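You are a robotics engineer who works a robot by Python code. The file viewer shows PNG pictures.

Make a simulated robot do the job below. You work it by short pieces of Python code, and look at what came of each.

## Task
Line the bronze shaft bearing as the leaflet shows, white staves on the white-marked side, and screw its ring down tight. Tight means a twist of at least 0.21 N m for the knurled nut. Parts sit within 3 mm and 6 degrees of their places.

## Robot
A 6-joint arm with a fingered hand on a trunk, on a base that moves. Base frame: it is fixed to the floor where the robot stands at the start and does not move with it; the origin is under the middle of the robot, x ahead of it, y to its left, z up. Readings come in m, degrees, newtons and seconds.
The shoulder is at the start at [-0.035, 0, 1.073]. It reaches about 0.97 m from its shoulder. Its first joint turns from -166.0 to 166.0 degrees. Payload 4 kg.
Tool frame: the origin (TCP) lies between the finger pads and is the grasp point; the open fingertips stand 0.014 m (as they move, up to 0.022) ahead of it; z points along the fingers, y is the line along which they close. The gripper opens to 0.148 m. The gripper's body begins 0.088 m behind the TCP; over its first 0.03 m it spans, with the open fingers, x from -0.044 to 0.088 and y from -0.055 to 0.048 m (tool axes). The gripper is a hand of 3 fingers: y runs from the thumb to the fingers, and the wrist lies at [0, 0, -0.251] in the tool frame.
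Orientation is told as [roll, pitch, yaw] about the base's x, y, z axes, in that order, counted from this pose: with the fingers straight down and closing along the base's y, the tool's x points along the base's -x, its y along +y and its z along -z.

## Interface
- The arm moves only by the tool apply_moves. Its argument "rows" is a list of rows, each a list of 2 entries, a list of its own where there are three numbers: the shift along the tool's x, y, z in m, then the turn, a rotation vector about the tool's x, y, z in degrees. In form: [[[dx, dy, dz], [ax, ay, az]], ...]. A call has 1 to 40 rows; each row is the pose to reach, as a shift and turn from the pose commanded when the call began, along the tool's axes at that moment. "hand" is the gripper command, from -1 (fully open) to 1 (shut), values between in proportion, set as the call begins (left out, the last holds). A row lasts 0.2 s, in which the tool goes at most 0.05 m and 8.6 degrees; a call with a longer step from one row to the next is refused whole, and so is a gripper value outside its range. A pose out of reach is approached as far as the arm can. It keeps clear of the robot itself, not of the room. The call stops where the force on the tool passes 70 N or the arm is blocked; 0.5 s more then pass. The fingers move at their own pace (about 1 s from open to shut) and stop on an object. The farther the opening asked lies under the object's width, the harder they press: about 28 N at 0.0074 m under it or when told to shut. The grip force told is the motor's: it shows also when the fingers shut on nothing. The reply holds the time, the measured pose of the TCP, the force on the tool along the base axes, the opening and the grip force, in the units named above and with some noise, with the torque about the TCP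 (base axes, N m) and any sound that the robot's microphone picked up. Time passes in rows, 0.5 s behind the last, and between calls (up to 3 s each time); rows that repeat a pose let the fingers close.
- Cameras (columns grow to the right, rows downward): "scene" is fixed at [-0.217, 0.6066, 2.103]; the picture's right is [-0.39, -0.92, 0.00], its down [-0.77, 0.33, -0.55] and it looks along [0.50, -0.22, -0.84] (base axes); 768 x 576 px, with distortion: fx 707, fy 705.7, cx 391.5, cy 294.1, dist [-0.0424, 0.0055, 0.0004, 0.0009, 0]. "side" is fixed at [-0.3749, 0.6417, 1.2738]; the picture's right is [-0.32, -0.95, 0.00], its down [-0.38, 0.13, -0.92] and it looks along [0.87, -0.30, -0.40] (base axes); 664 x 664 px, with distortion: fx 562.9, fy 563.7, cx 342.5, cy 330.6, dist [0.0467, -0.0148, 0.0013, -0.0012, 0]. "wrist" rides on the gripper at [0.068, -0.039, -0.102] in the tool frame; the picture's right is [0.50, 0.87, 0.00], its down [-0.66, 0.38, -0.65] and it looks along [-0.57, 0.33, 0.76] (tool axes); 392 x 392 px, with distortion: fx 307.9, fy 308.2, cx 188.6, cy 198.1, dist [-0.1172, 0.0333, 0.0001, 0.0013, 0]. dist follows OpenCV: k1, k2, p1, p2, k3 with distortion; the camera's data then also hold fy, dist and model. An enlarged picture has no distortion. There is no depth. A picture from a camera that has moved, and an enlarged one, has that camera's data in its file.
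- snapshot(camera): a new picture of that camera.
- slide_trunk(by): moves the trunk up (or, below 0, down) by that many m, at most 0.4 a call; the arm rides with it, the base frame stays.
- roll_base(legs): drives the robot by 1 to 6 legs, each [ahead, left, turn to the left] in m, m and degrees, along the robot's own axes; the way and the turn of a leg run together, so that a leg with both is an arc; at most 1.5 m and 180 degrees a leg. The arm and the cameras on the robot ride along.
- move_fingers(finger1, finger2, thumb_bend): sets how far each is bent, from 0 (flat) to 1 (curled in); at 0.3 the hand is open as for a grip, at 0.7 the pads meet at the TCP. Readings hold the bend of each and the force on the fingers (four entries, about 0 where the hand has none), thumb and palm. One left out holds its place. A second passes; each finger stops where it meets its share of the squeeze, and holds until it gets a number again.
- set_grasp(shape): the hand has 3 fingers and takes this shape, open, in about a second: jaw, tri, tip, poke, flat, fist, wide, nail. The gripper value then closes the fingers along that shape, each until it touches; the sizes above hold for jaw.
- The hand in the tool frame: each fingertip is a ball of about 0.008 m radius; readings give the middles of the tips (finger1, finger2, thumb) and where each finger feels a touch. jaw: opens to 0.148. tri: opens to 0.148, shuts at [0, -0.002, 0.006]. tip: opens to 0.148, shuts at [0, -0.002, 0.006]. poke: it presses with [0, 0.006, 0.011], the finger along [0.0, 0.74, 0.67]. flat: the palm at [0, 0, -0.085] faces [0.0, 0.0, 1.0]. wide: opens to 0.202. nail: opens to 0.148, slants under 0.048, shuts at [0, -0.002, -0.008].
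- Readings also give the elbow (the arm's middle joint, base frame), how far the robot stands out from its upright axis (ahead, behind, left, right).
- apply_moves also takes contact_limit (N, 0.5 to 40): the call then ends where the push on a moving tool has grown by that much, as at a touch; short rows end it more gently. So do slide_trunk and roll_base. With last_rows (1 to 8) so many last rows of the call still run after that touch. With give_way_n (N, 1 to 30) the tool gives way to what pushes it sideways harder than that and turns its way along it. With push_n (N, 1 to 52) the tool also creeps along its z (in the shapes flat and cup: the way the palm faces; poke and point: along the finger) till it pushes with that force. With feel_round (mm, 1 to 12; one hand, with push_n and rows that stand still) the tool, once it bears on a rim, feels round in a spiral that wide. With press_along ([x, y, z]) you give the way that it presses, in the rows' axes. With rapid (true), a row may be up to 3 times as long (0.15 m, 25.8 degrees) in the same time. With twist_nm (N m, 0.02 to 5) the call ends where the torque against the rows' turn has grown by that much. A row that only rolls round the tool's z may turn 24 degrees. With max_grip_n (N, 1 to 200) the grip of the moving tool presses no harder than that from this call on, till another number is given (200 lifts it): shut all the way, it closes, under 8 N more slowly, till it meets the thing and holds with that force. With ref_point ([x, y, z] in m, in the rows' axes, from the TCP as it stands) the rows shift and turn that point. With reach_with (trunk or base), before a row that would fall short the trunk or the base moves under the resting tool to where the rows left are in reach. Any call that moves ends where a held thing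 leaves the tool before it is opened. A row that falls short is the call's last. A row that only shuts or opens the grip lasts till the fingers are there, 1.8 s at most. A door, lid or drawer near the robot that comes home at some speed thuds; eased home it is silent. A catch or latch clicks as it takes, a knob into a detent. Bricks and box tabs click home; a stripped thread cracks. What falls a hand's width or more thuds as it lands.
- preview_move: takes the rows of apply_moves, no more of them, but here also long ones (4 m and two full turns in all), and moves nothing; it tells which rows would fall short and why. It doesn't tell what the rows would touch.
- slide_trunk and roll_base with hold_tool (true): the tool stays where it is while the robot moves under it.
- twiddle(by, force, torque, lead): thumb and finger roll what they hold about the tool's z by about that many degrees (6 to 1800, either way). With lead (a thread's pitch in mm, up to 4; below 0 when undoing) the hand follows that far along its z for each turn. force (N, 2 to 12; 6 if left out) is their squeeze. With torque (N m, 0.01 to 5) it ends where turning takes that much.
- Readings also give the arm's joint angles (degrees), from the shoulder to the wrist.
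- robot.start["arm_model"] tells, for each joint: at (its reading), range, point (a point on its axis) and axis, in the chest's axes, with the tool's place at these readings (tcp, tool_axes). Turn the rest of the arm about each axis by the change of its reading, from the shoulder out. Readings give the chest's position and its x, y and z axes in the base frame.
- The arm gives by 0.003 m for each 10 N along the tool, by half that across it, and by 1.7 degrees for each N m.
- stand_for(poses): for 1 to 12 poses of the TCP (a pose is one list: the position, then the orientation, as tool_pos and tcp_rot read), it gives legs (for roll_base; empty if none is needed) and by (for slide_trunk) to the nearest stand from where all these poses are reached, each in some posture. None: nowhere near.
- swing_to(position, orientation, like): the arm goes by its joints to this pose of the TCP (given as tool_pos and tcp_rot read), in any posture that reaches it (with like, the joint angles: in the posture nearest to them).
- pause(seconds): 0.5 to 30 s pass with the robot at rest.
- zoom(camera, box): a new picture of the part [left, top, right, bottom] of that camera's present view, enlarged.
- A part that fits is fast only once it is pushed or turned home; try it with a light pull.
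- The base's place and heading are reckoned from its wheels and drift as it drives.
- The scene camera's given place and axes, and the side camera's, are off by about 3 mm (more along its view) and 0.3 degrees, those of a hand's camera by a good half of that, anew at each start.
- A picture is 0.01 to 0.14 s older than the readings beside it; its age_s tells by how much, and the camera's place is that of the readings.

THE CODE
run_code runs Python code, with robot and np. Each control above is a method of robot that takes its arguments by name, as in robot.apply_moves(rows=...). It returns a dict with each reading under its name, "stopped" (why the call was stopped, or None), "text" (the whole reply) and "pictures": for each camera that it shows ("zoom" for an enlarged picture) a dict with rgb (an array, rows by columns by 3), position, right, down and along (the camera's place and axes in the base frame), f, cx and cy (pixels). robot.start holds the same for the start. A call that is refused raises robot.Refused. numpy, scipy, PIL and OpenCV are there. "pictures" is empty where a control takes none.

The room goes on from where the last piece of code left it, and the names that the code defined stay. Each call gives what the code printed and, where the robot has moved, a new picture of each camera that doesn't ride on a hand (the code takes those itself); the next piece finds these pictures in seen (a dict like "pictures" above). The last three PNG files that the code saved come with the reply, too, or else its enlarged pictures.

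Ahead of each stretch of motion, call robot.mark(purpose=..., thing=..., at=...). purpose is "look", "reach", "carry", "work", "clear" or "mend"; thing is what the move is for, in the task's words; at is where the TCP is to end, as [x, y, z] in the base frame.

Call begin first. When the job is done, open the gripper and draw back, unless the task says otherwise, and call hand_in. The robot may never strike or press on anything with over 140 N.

Request:
begin()

```text
The code runs in /workdir/runs/start0.
time_s: 0.0
tool_pos: [0.4137, -0.0915, 1.1409]
tcp_rot: [0.0, 0.0, 0.0]
wrist_force: [-0.8, 0.1, 0.7]
ft_torque: [0.0, -0.03, 0.0]
opening: 0.1477
grasp_force: 0.1
shape: jaw
bend: [0.3, 0.3, 0.3]
finger forces: [0.0, 0.0, 0.0, 0.1, 0.0, 0.1]
fingertips: [[0.0712, 0.0409, 0.006], [-0.0709, 0.0413, 0.0058], [0.0002, -0.0817, 0.006]]
joint angles: [13.3, 2.0, 0.0, 91.3, 2.3, 77.2, -103.6]
elbow: [0.0747, -0.0089, 1.432]
trunk travel left (down, up): [-0.225, 0.092]
robot x, y, heading: [-0.0005, -0.0004, 0.2]
stands out: [0.496, 0.302, 0.335, 0.26]
chest position: [-0.0642, -0.0008, 1.0779]
chest axes: [[0.9857, 0.0, -0.1686], [0.0, 1.0, 0.0], [0.1686, 0.0, 0.9857]]
at 0 s; pictures: scene, side
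```

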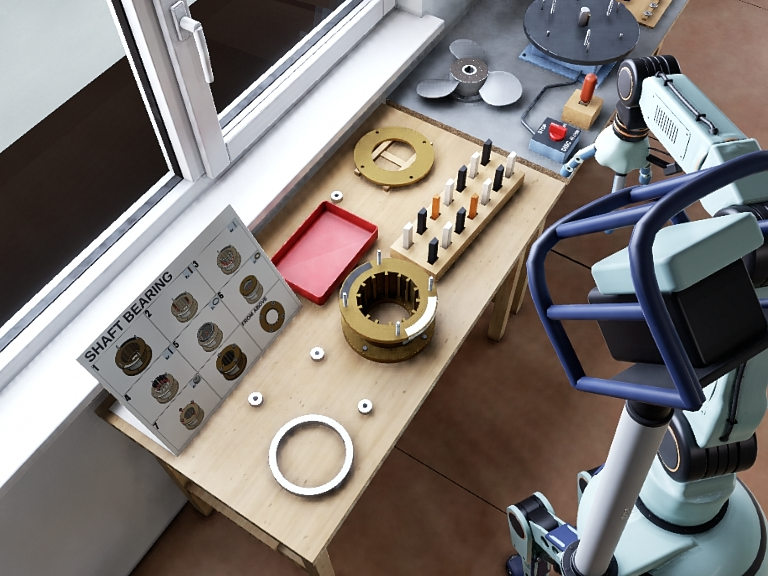

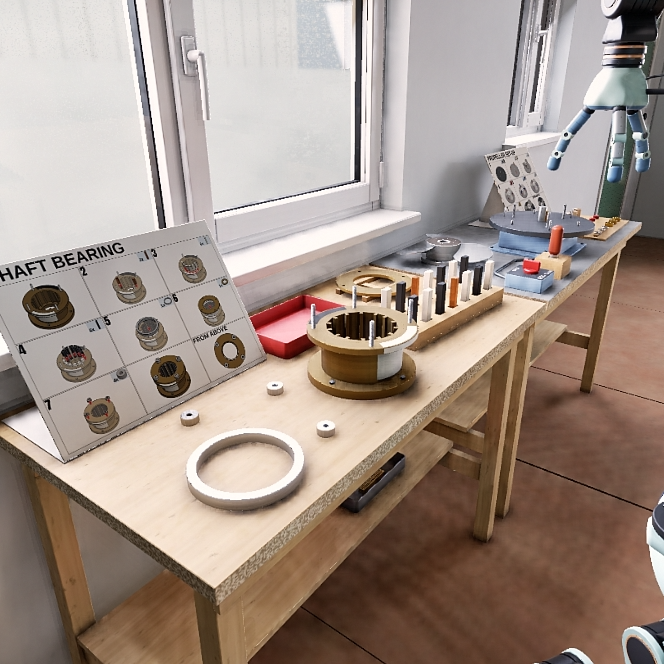

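```python
from PIL import Image
import cv2
print(robot.start.keys())
print(robot.start['arm_model'])
def sv(p,name):
    Image.fromarray(p['rgb']).save(name)
def zoom(cam,box,name):
    r=robot.zoom(camera=cam,box=box)
    p=r['pictures']['zoom']
    sv(p,name)
    return p
z1=zoom('side',[0,210,270,480],'a.png')
z2=zoom('scene',[70,200,320,460],'b.png')
print({k:(v if k!='rgb' else v.shape) for k,v in z1.items()})
```

```text
dict_keys(['stopped', 'text', 'time_s', 'tool_pos', 'tcp_rot', 'wrist_force', 'ft_torque', 'opening', 'grasp_force', 'shape', 'bend', 'finger forces', 'fingertips', 'joint angles', 'elbow', 'trunk travel left (down, up)', 'robot x, y, heading', 'stands out', 'chest position', 'chest axes', 'pictures', 'arm_model'])
{'at': [13.32, 2.02, 0.0, 91.3, 2.28, 77.23, -103.64], 'range': [[-164.0, 164.0], [-84.0, 118.0], [0.0, 0.0], [2.0, 147.0], [-164.0, 164.0], [-115.0, 115.0], [-172.0, 172.0]], 'point': [[0.03, 0.0, -0.1675], [0.03, 0.0, 0.0], [0.0339, -0.0009, 0.1123], [0.0798, -0.0118, 0.3728], [0.1894, -0.0377, 0.4044], [0.4177, -0.0918, 0.3907], [0.4295, -0.0918, 0.3217]], 'axis': [[0.0, 0.0, -1.0], [0.2304, 0.9731, 0.0], [0.0, 0.0, 0.0], [0.2304, 0.9731, 0.0], [0.9715, -0.23, -0.058], [0.2325, 0.9718, 0.0398], [0.1687, 0.0, -0.9857]], 'slides': [False, False, False, False, False, False, False], 'tcp': [0.46, -0.0918, 0.1437], 'tool_axes': [[-0.9857, -0.0001, -0.1687], [0.0, 1.0, 0.0], [0.1687, 0.0, -0.9857]]}
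{'position': array([-0.3749,  0.6417,  1.2738]), 'right': array([-0.3232, -0.9463,  0.    ]), 'down': array([-0.3815,  0.1303, -0.9151]), 'along': array([ 0.866 , -0.2958, -0.4031]), 'f': 1391.4, 'cx': 837.2, 'cy': 297.0, 'age_s': 0.046, 'rgb': (664, 664, 3)}
at 0 s; pictures: a.png, b.png
```

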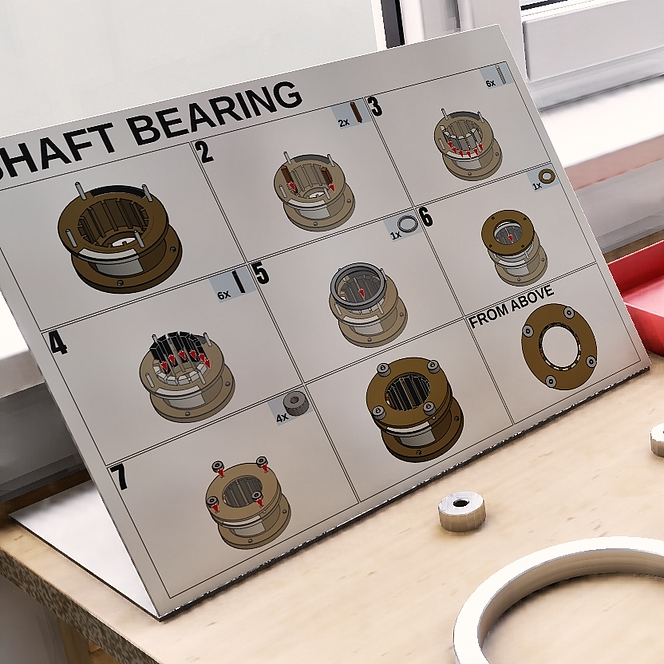

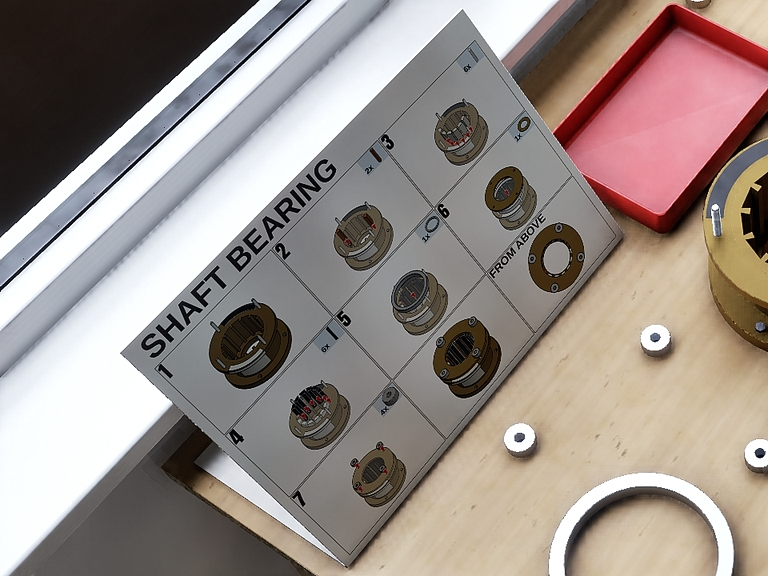

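```python
z=zoom('side',[10,255,120,365],'a.png')
z=zoom('side',[90,235,200,345],'b.png')
z=zoom('side',[150,225,250,325],'c.png')
```

```text
at 0 s; pictures: a.png, b.png, c.png
```

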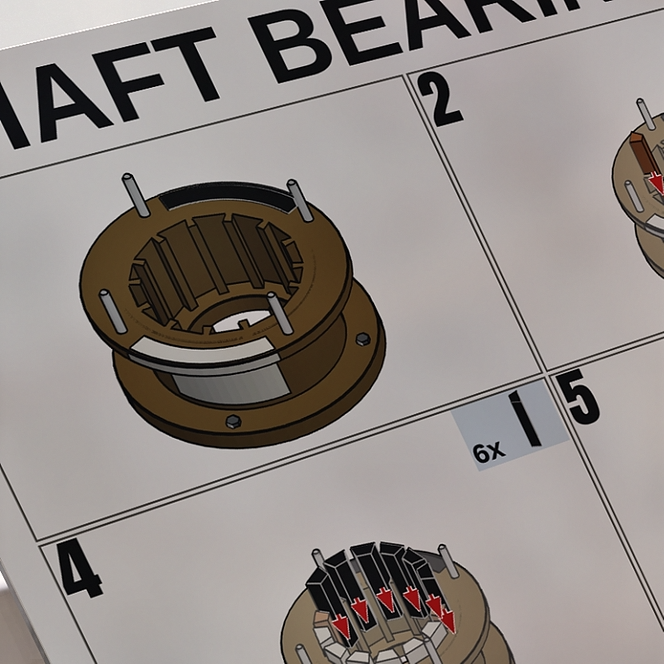

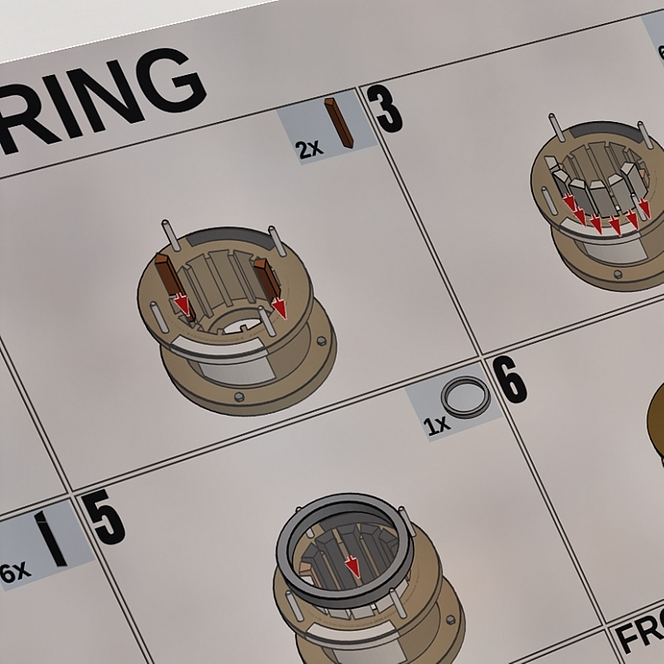

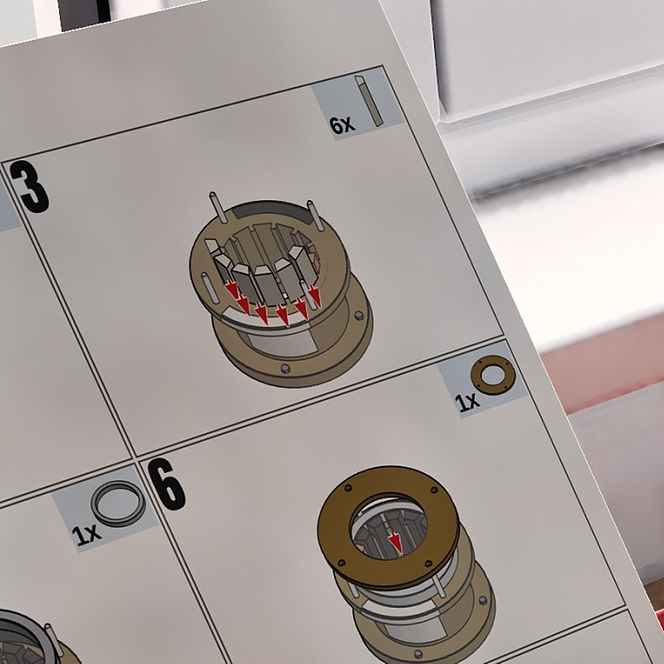

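```python
z=zoom('side',[30,310,140,420],'a.png')
z=zoom('side',[110,285,220,395],'b.png')
z=zoom('side',[165,280,265,380],'c.png')
```

```text
at 0 s; pictures: a.png, b.png, c.png
```

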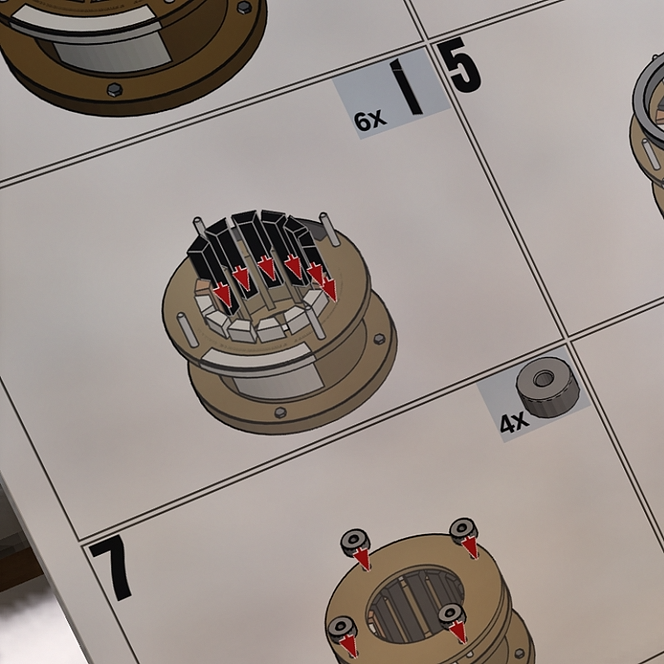

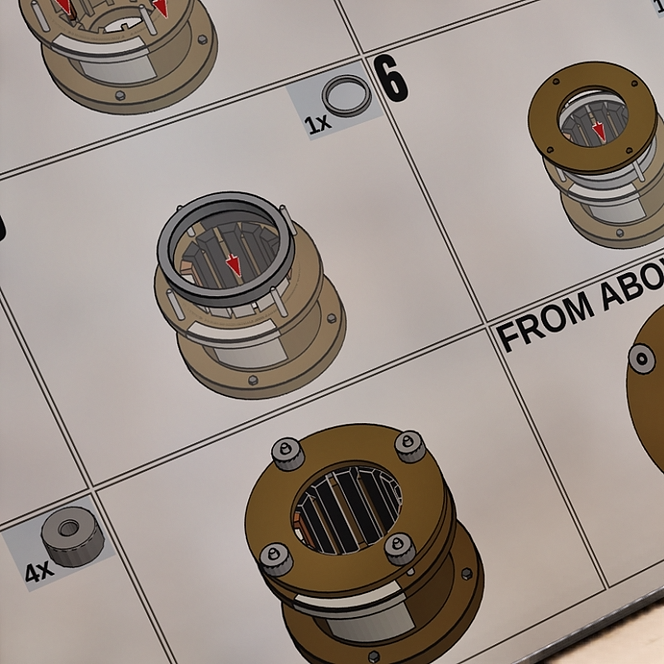

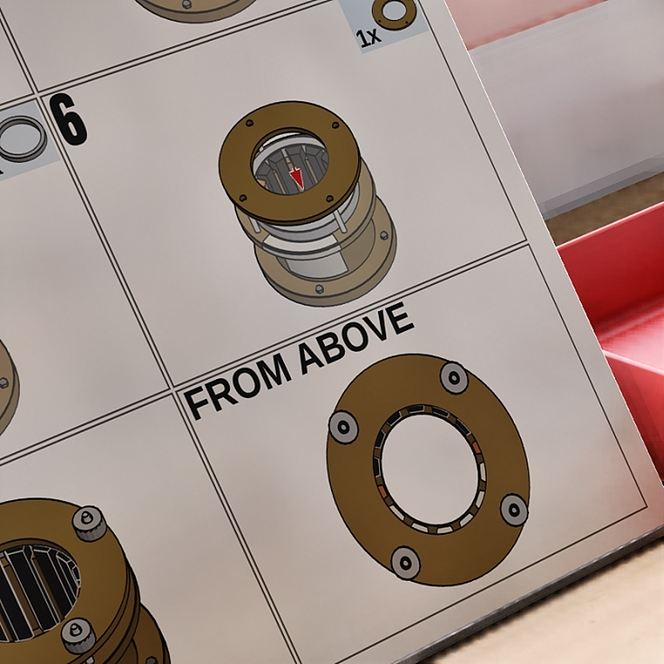

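```python
z=zoom('scene',[320,240,460,370],'a.png')
z=zoom('scene',[380,130,540,290],'b.png')
z=zoom('scene',[315,110,455,215],'c.png')
```

```text
at 0 s; pictures: a.png, b.png, c.png
```

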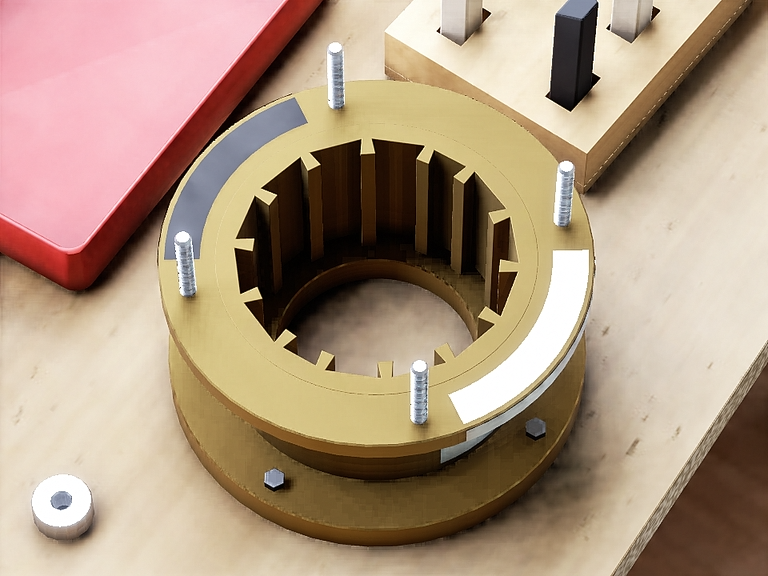

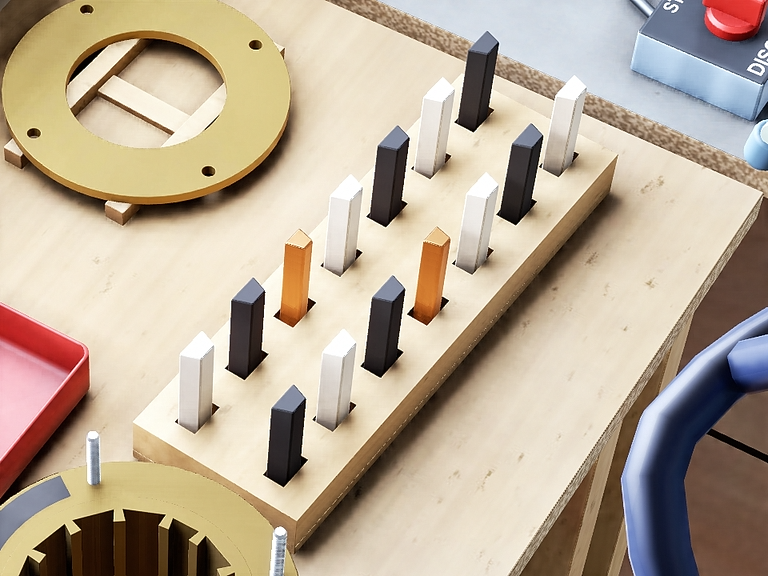

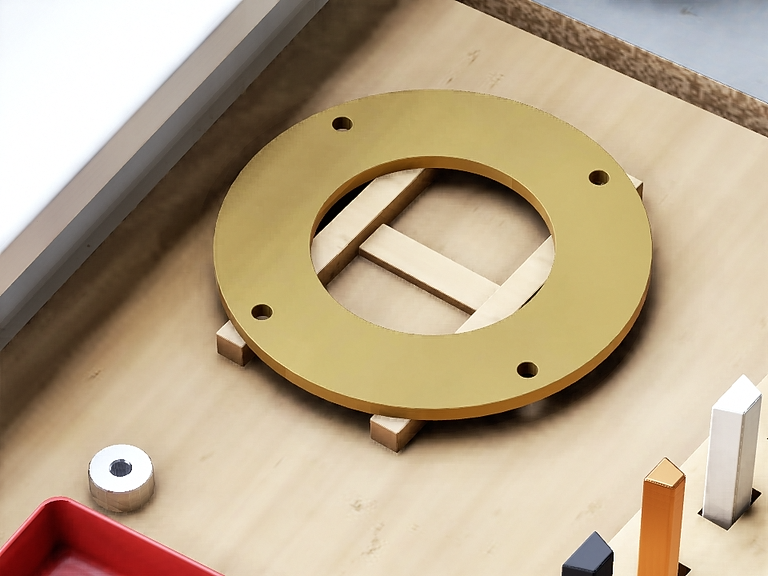

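```python
z=zoom('side',[295,280,425,410],'a.png')
z=zoom('side',[375,235,510,370],'b.png')
z=zoom('side',[320,235,430,345],'c.png')
```

```text
at 0 s; pictures: a.png, b.png, c.png
```

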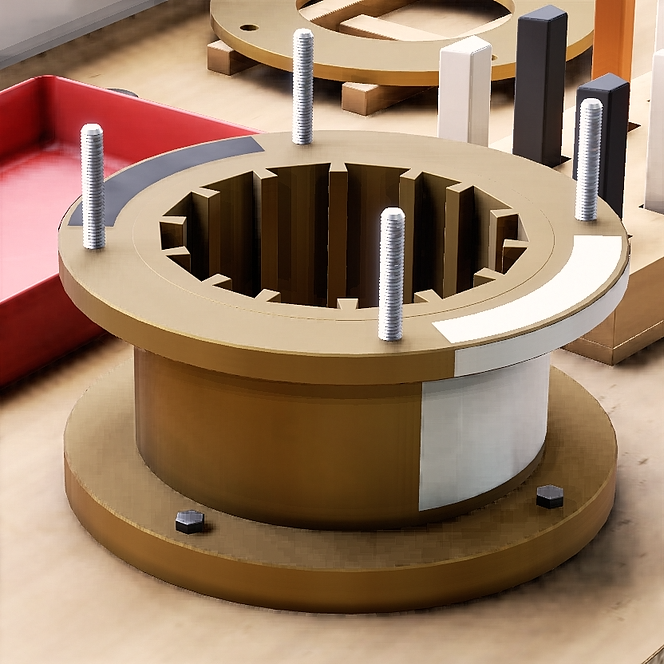

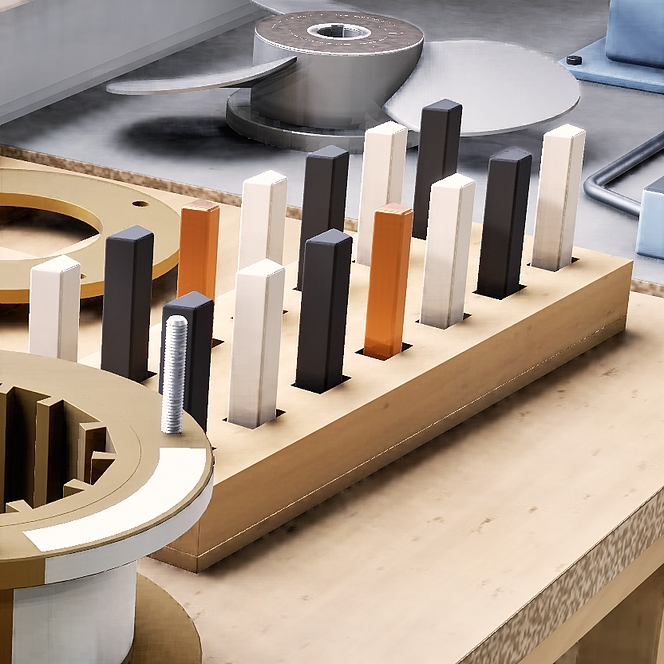

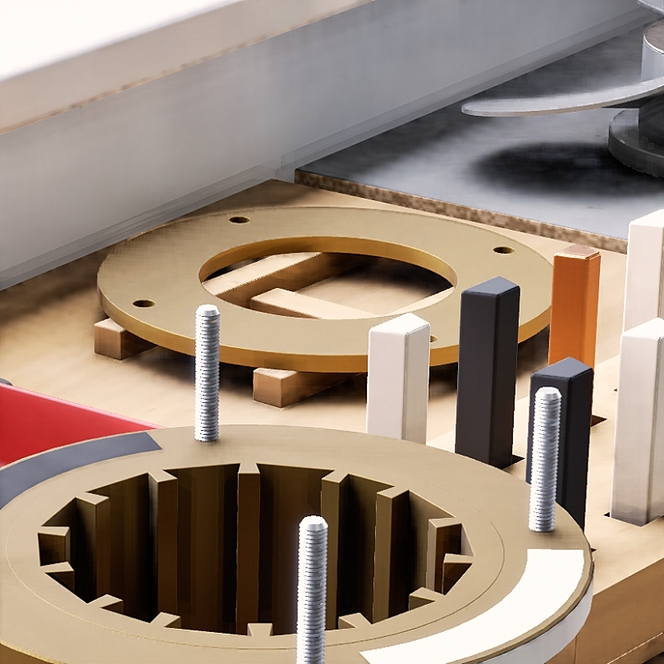

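```python
import numpy as np, cv2, pickle
from scipy.spatial.transform import Rotation as Rot
from scipy.optimize import least_squares
np.set_printoptions(precision=4,suppress=True,linewidth=160)
def camR(p): 
    R=np.array([p['right'],p['down'],p['along']],float)
    u,s,vt=np.linalg.svd(R); return u@vt
def ray(p,uv):
    uv=np.asarray(uv,float)
    fy=p.get('fy',p['f'])
    if 'dist' in p and p['dist'] is not None:
        K=np.array([[p['f'],0,p['cx']],[0,fy,p['cy']],[0,0,1]])
        x=cv2.undistortPoints(uv.reshape(1,1,2),K,np.array(p['dist'],float)).ravel()
    else: x=np.array([(uv[0]-p['cx'])/p['f'],(uv[1]-p['cy'])/fy])
    d=camR(p).T@np.array([x[0],x[1],1.]); return np.array(p['position'],float),d/np.linalg.norm(d)
def proj(p,P):
    P=np.asarray(P,float); sh=P.shape
    X=(P.reshape(-1,3)-np.array(p['position']))@camR(p).T
    x=X[:,0]/X[:,2]; y=X[:,1]/X[:,2]
    fy=p.get('fy',p['f'])
    if 'dist' in p and p['dist'] is not None:
        k1,k2,p1,p2,k3=p['dist']; r2=x*x+y*y; g=1+k1*r2+k2*r2**2+k3*r2**3
        x,y=x*g+2*p1*x*y+p2*(r2+2*x*x), y*g+p1*(r2+2*y*y)+2*p2*x*y
    return np.stack([p['f']*x+p['cx'],fy*y+p['cy']],-1).reshape(sh[:-1]+(2,))
def onz(p,uv,z):
    o,d=ray(p,uv); return o+d*(z-o[2])/d[2]
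def tri(*obs):
    A=np.zeros((3,3));b=np.zeros(3);rs=[]
    for p,uv in obs:
        o,d=ray(p,uv);M=np.eye(3)-np.outer(d,d);A+=M;b+=M@o;rs.append((o,M))
    X=np.linalg.solve(A,b)
    return X,max(np.linalg.norm(M@(X-o)) for o,M in rs)
sB=zoom('scene',[320,240,460,370],'a.png')
dB=zoom('side',[295,280,425,410],'b.png')
print({k:(v if k!='rgb' else v.shape) for k,v in sB.items()})
print({k:(v if k!='rgb' else v.shape) for k,v in robot.start['pictures']['scene'].items()})
pairs={'studA top':((335,47),(303,32)),'studB top':((567,166),(591,102)),'studC top':((420,365),(392,212)),'studD top':((183,237),(91,128)),
'A base':((337,104),(302,141)),'B base':((563,222),(585,217)),'C base':((419,420),(390,336)),'D base':((187,291),(94,245)),
'bolt1':((274,477),(189,517)),'bolt2':((536,425),(549,492)),'white c1':((449,394),(432,323)),'white c2':((552,250),(574,235)),'white c3':((588,250),(621,237)),'white c4':((463,424),(453,341)),'black':((296,97),(252,137))}
for k,(a,b) in pairs.items(): print(k,*tri((sB,a),(dB,b)))
```

```text
{'position': array([-0.217 ,  0.6066,  2.103 ]), 'right': array([-0.394 , -0.9191,  0.    ]), 'down': array([-0.7695,  0.3299, -0.5469]), 'along': array([ 0.5027, -0.2155, -0.8372]), 'f': 3124.2, 'cx': 390.6, 'cy': 239.5, 'age_s': 0.039, 'rgb': (576, 768, 3)}
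{'position': array([-0.217 ,  0.6066,  2.103 ]), 'right': array([-0.394 , -0.9191,  0.    ]), 'down': array([-0.7695,  0.3299, -0.5469]), 'along': array([ 0.5027, -0.2155, -0.8372]), 'f': 707.0, 'cx': 391.5, 'cy': 294.1, 'fy': 705.7, 'dist': array([-0.0424,  0.0055,  0.0004,  0.0009,  0.    ]), 'model': 'radial', 'age_s': 0.039, 'rgb': (576, 768, 3)}
studA top [0.6128 0.2797 0.9061] 2.398532176197989e-05
studB top [0.5068 0.2073 0.9063] 0.00012849384453494643
studC top [0.4351 0.3129 0.9061] 0.00011763763431261234
studD top [0.5403 0.3855 0.9063] 0.0001434289881293003
A base [0.6114 0.2801 0.8615] 0.00010497744010268892
B base [0.505 0.208 0.862] 0.00024581773501022413
C base [0.4321 0.3141 0.8625] 0.00011523584081883363
D base [0.5394 0.3861 0.8616] 0.0002698119234499712
bolt1 [0.4722 0.3722 0.7831] 4.502837529581522e-05
bolt2 [0.449  0.2443 0.7826] 0.0001090020748922609
white c1 [0.4401 0.2956 0.861 ] 8.476064906712399e-05
white c2 [0.4929 0.2187 0.8612] 0.00035741486889162994
white c3 [0.4863 0.203  0.8609] 0.00029610739366492037
white c4 [0.4222 0.296  0.8624] 0.0005869966537024341
black [0.6237 0.2966 0.8608] 3.640233701815435e-05
at 0 s; pictures: a.png, b.png
```

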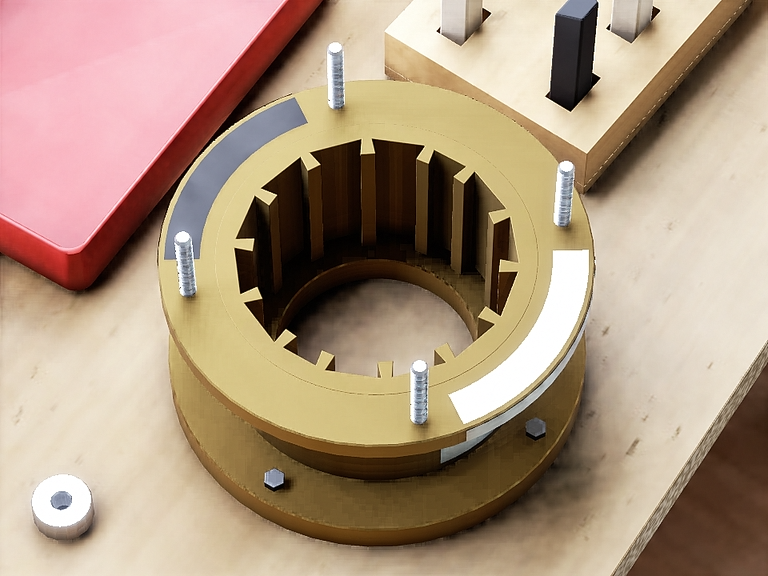

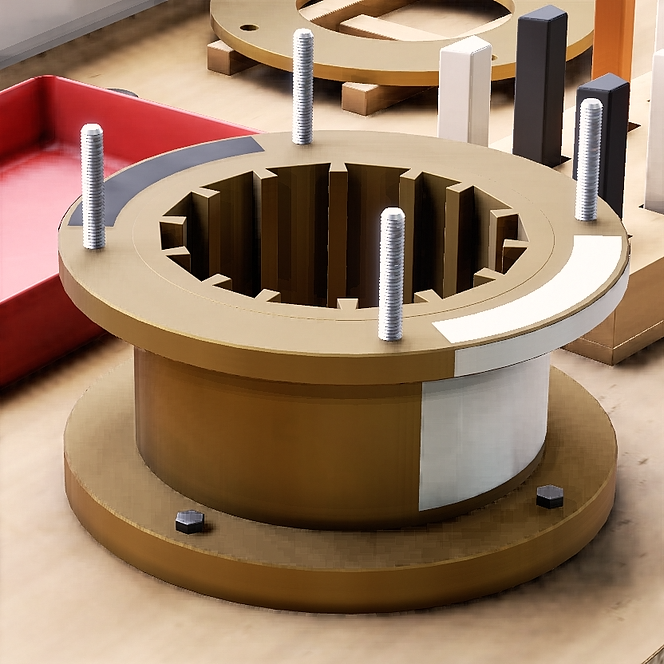

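```python
def rect(p,c,z,half,n=900,grid=0.01,rot=0):
    # top view: image up = +x, image left = +y
    hx,hy=(half,half) if np.isscalar(half) else half
    s=2*max(hx,hy)/n
    H=int(round(2*hx/s));W=int(round(2*hy/s))
    vv,uu=np.mgrid[0:H,0:W]
    X=c[0]+hx-(vv+.5)*s; Y=c[1]+hy-(uu+.5)*s
    uv=proj(p,np.stack([X,Y,np.full_like(X,z)],-1)).astype(np.float32)
    im=cv2.remap(p['rgb'],uv[...,0],uv[...,1],cv2.INTER_CUBIC)
    im=np.ascontiguousarray(im)
    topx=lambda x,y:(int(round((c[1]+hy-y)/s-.5)),int(round((c[0]+hx-x)/s-.5)))
    if grid:
        for x in np.arange(np.ceil((c[0]-hx)/grid)*grid,c[0]+hx,grid):
            v=topx(x,0)[1]; cv2.line(im,(0,v),(8,v),(255,0,0),1); cv2.putText(im,'%.0f'%(x*1000),(10,v+4),0,0.35,(255,0,0),1)
        for y in np.arange(np.ceil((c[1]-hy)/grid)*grid,c[1]+hy,grid):
            u=topx(0,y)[0]; cv2.line(im,(u,0),(u,8),(255,0,0),1); cv2.putText(im,'%.0f'%(y*1000),(u-10,20),0,0.35,(255,0,0),1)
    inv=lambda u,v:np.array([c[0]+hx-(v+.5)*s,c[1]+hy-(u+.5)*s])
    return im,topx,inv
def save(im,n): Image.fromarray(im).save(n)
sB2=zoom('scene',[340,255,436,327],'c.png')
im,tp,inv=rect(sB2,(0.522,0.297),0.861,0.075,n=1000)
save(im,'a.png')
dB2=zoom('side',[315,280,411,376],'c.png')
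im,tp,inv=rect(dB2,(0.522,0.297),0.861,0.075,n=1000)
save(im,'b.png')
```

```text
at 0 s; pictures: a.png, c.png, b.png
```

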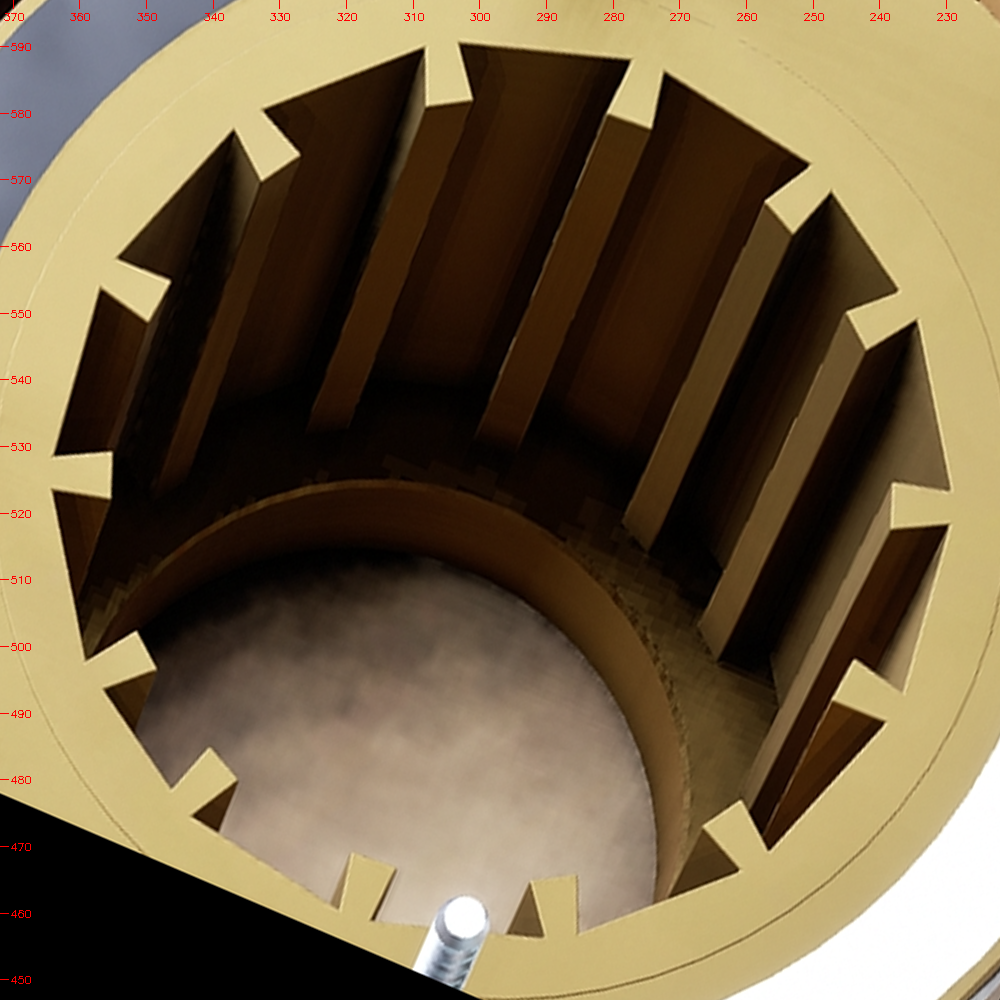

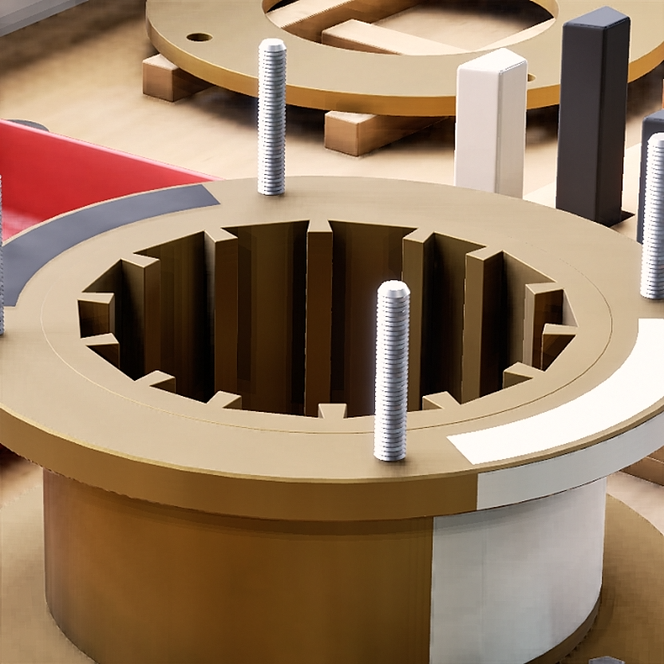

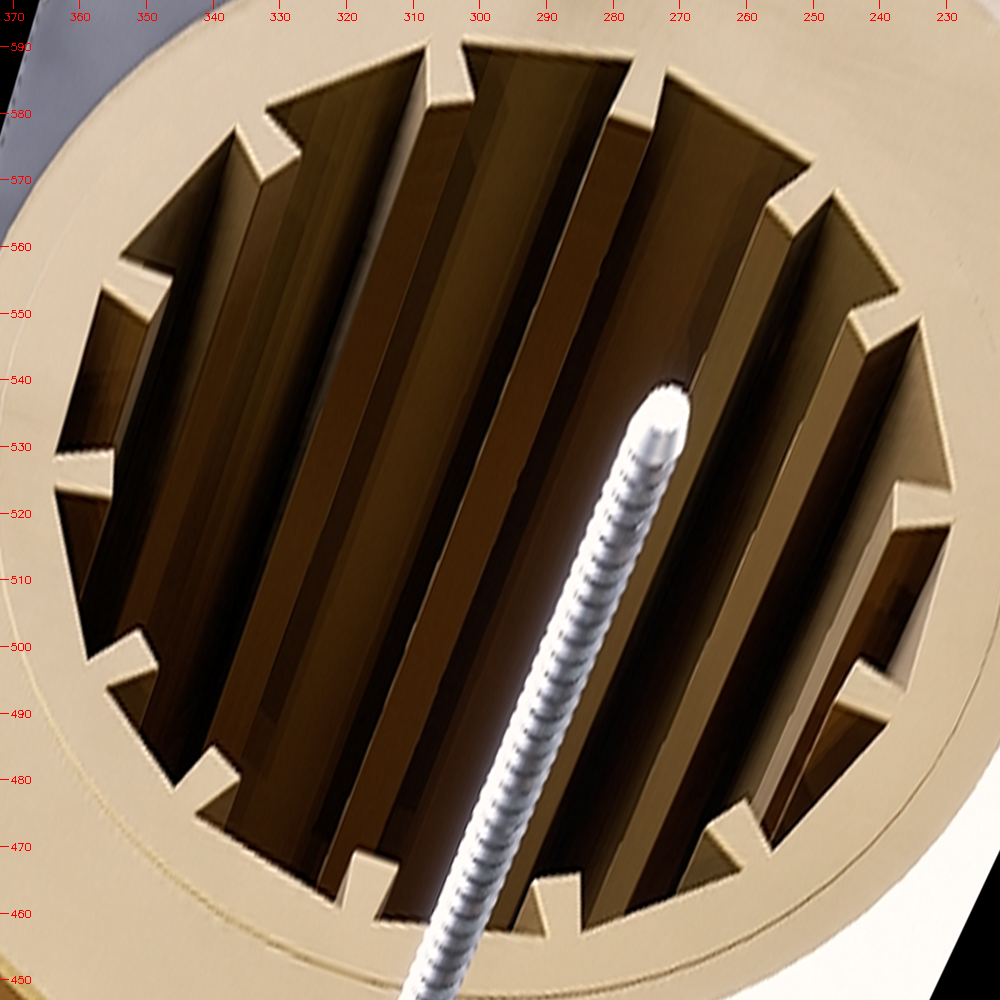

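```python
im,tp,inv=rect(sB2,(0.522,0.297),0.861,0.075,n=1000)
G=[((459,42),(630,59)),((665,71),(810,163)),((831,191),(899,289)),((917,320),(950,491)),((949,524),(904,694)),((886,722),(768,851)),((740,869),(579,934)),((545,937),(371,920)),((338,908),(191,816)),((172,789),(104,689)),((85,659),(51,488)),((53,455),(101,286)),((116,258),(234,129)),((262,109),(424,46))]
GP=np.array([[inv(*a),inv(*b)] for a,b in G])
C0=GP.reshape(-1,2).mean(0);print(C0)
for g in GP:
    m=g.mean(0)-C0; print('ang %.1f r %.4f w %.4f'%(np.degrees(np.arctan2(m[1],m[0])),np.linalg.norm(m),np.linalg.norm(g[0]-g[1])))
T=[((472,100),(609,115)),((651,129),(764,201)),((793,235),(845,313)),((866,349),(892,483)),((891,527),(857,659)),((834,700),(742,800)),((703,825),(577,875)),((531,879),(395,867)),((351,853),(237,780)),((209,748),(157,671)),((136,631),(111,498)),((112,452),(147,322)),((170,282),(261,182)),((299,156),(426,106))]
TP=np.array([[inv(*a),inv(*b)] for a,b in T])
for g in TP:
    m=g.mean(0)-C0; print('tip ang %.1f r %.4f w %.4f'%(np.degrees(np.arctan2(m[1],m[0])),np.linalg.norm(m),np.linalg.norm(g[0]-g[1])))
r1=zoom('scene',[392,195,488,267],'a.png')
r2=zoom('scene',[435,135,531,207],'b.png')
r3=zoom('side',[378,250,474,346],'c.png')
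```

```text
[0.5235 0.2967]
ang -5.6 r 0.0662 w 0.0258
ang -32.4 r 0.0662 w 0.0258
ang -55.5 r 0.0662 w 0.0179
ang -79.0 r 0.0661 w 0.0261
ang -105.7 r 0.0663 w 0.0264
ang -132.3 r 0.0661 w 0.0262
ang -159.0 r 0.0662 w 0.0260
ang 174.4 r 0.0662 w 0.0262
ang 147.6 r 0.0662 w 0.0260
ang 124.5 r 0.0661 w 0.0181
ang 101.0 r 0.0662 w 0.0262
ang 74.3 r 0.0661 w 0.0264
ang 47.8 r 0.0661 w 0.0262
ang 21.0 r 0.0662 w 0.0261
tip ang -5.9 r 0.0576 w 0.0207
tip ang -32.4 r 0.0577 w 0.0201
tip ang -55.8 r 0.0576 w 0.0141
tip ang -79.0 r 0.0577 w 0.0205
tip ang -105.5 r 0.0580 w 0.0204
tip ang -132.2 r 0.0581 w 0.0204
tip ang -158.9 r 0.0579 w 0.0203
tip ang 174.3 r 0.0578 w 0.0205
tip ang 147.6 r 0.0581 w 0.0203
tip ang 124.6 r 0.0580 w 0.0139
tip ang 101.2 r 0.0578 w 0.0203
tip ang 74.6 r 0.0578 w 0.0202
tip ang 48.0 r 0.0577 w 0.0203
tip ang 21.1 r 0.0577 w 0.0205
at 0 s; pictures: a.png, b.png, c.png
```

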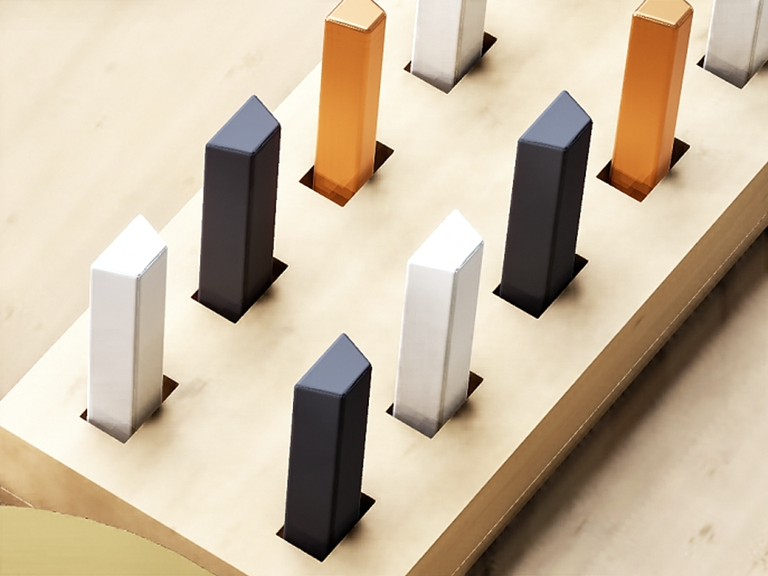

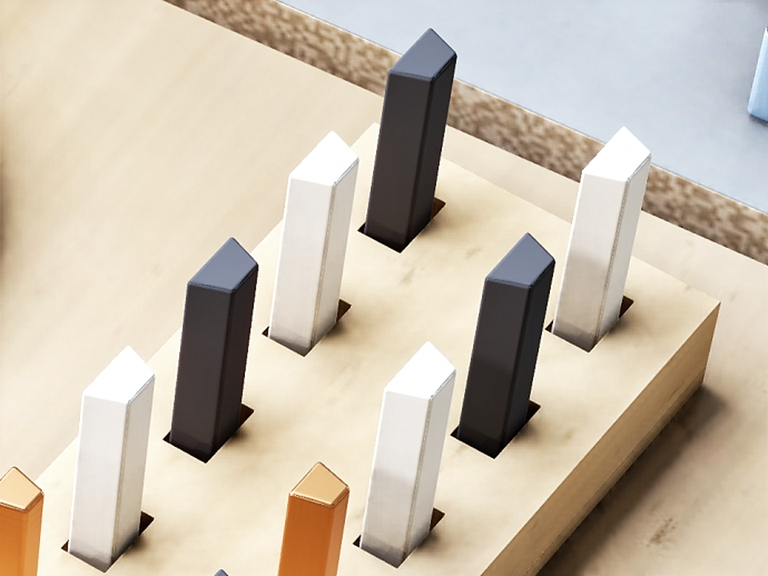

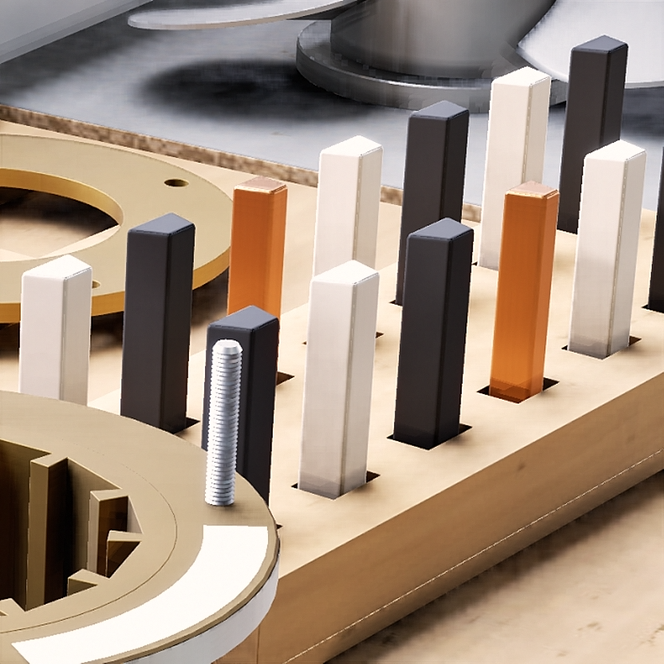

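```python
for k,a,b in [('w1 top far',(140,213),(68,255)),('b2 far',(254,95),(172,213)),('B1 far',(344,333),(251,305)),('W2 far',(457,208),(355,260)),('B3 far',(567,90),(446,218)),
  ('B3 hole near',(538,319),(427,449)),('B3 hole left',(492,291),(387,437)),('B3 hole right',(588,262),(472,427)),('O hole near',(640,202),(519,403)),('O hole left',(596,175),(477,391)),('O hole right',(690,145),(560,381))]:
    print(k,*tri((r1,a),(r3,b)))
R1=zoom('scene',[380,130,540,290],'c.png'); R2=zoom('side',[375,235,510,370],'c.png')
for k,a,b in [('rack corner top',(617,155),(632,262)),('rack corner bottom',(612,194),(626,331)),('near bottom',(295,553),(197,572))]:
    print(k,*tri((R1,a),(R2,b)))
```

```text
w1 top far [0.687  0.1753 0.8682] 0.00010131422460999883
b2 far [0.7134 0.1279 0.8684] 0.00024375564131800037
B1 far [0.6257 0.1412 0.8687] 0.00018658368826503027
W2 far [0.6534 0.0927 0.8683] 0.00021426266458996282
B3 far [0.6803 0.0458 0.8683] 0.000523316594706339
B3 hole near [0.6551 0.0609 0.7998] 0.00022374789541008164
B3 hole left [0.6699 0.0681 0.7992] 0.0002421200100826747
B3 hole right [0.6686 0.0375 0.7993] 2.258310123209995e-06
O hole near [0.6826 0.0129 0.7993] 0.0003792553687980131
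O hole left [0.6972 0.0204 0.7991] 0.00019237449211401
O hole right [ 0.6966 -0.0106  0.7991] 0.0001671524695809837
rack corner top [ 0.7678 -0.1777  0.7975] 0.00016999541972140616
rack corner bottom [ 0.7647 -0.1778  0.7607] 0.0005237969432875871
near bottom [0.5752 0.1578 0.7618] 0.0001396295175956662
at 0 s; pictures: c.png
```

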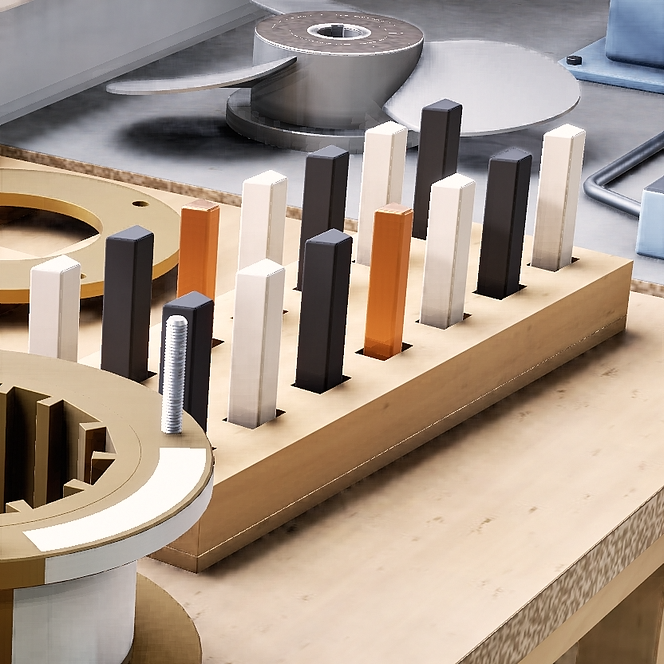

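```python
im1,tp1,inv1=rect(r1,(0.68,0.11),0.8685,0.095,n=1200)
save(im1,'a.png')
im2,tp2,inv2=rect(r2,(0.78,-0.055),0.8685,0.11,n=1200)
save(im2,'b.png')
```

```text
at 0 s; pictures: a.png, b.png
```

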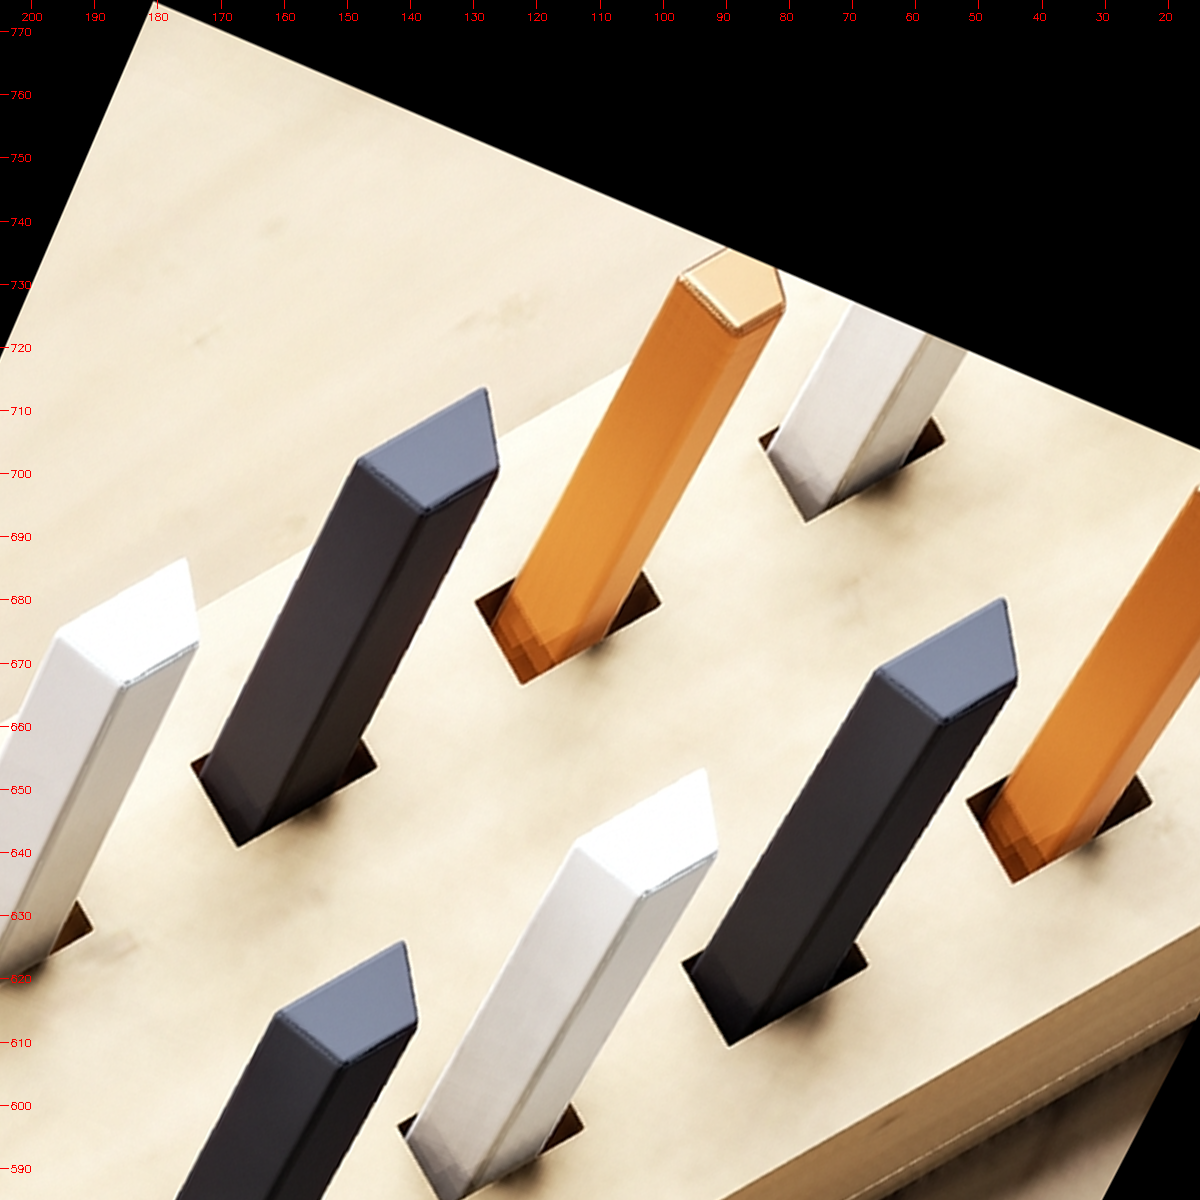

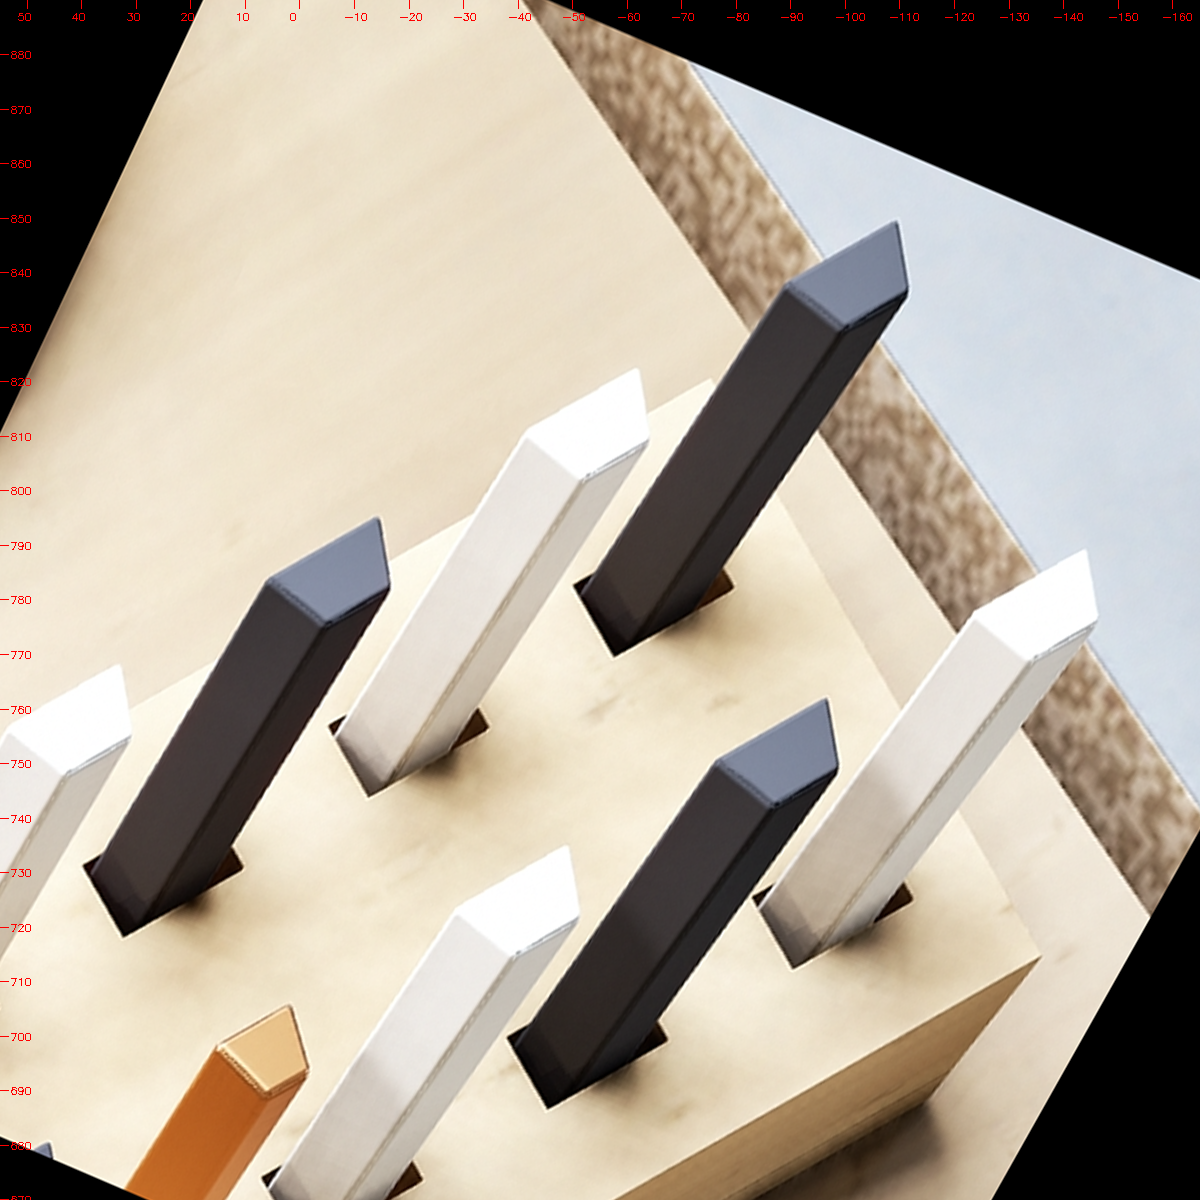

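```python
g1=zoom('scene',[240,385,384,505],'a.png'); g2=zoom('side',[170,375,345,550],'b.png')
g3=zoom('scene',[235,335,385,425],'c.png')
```

```text
at 0 s; pictures: a.png, b.png, c.png
```

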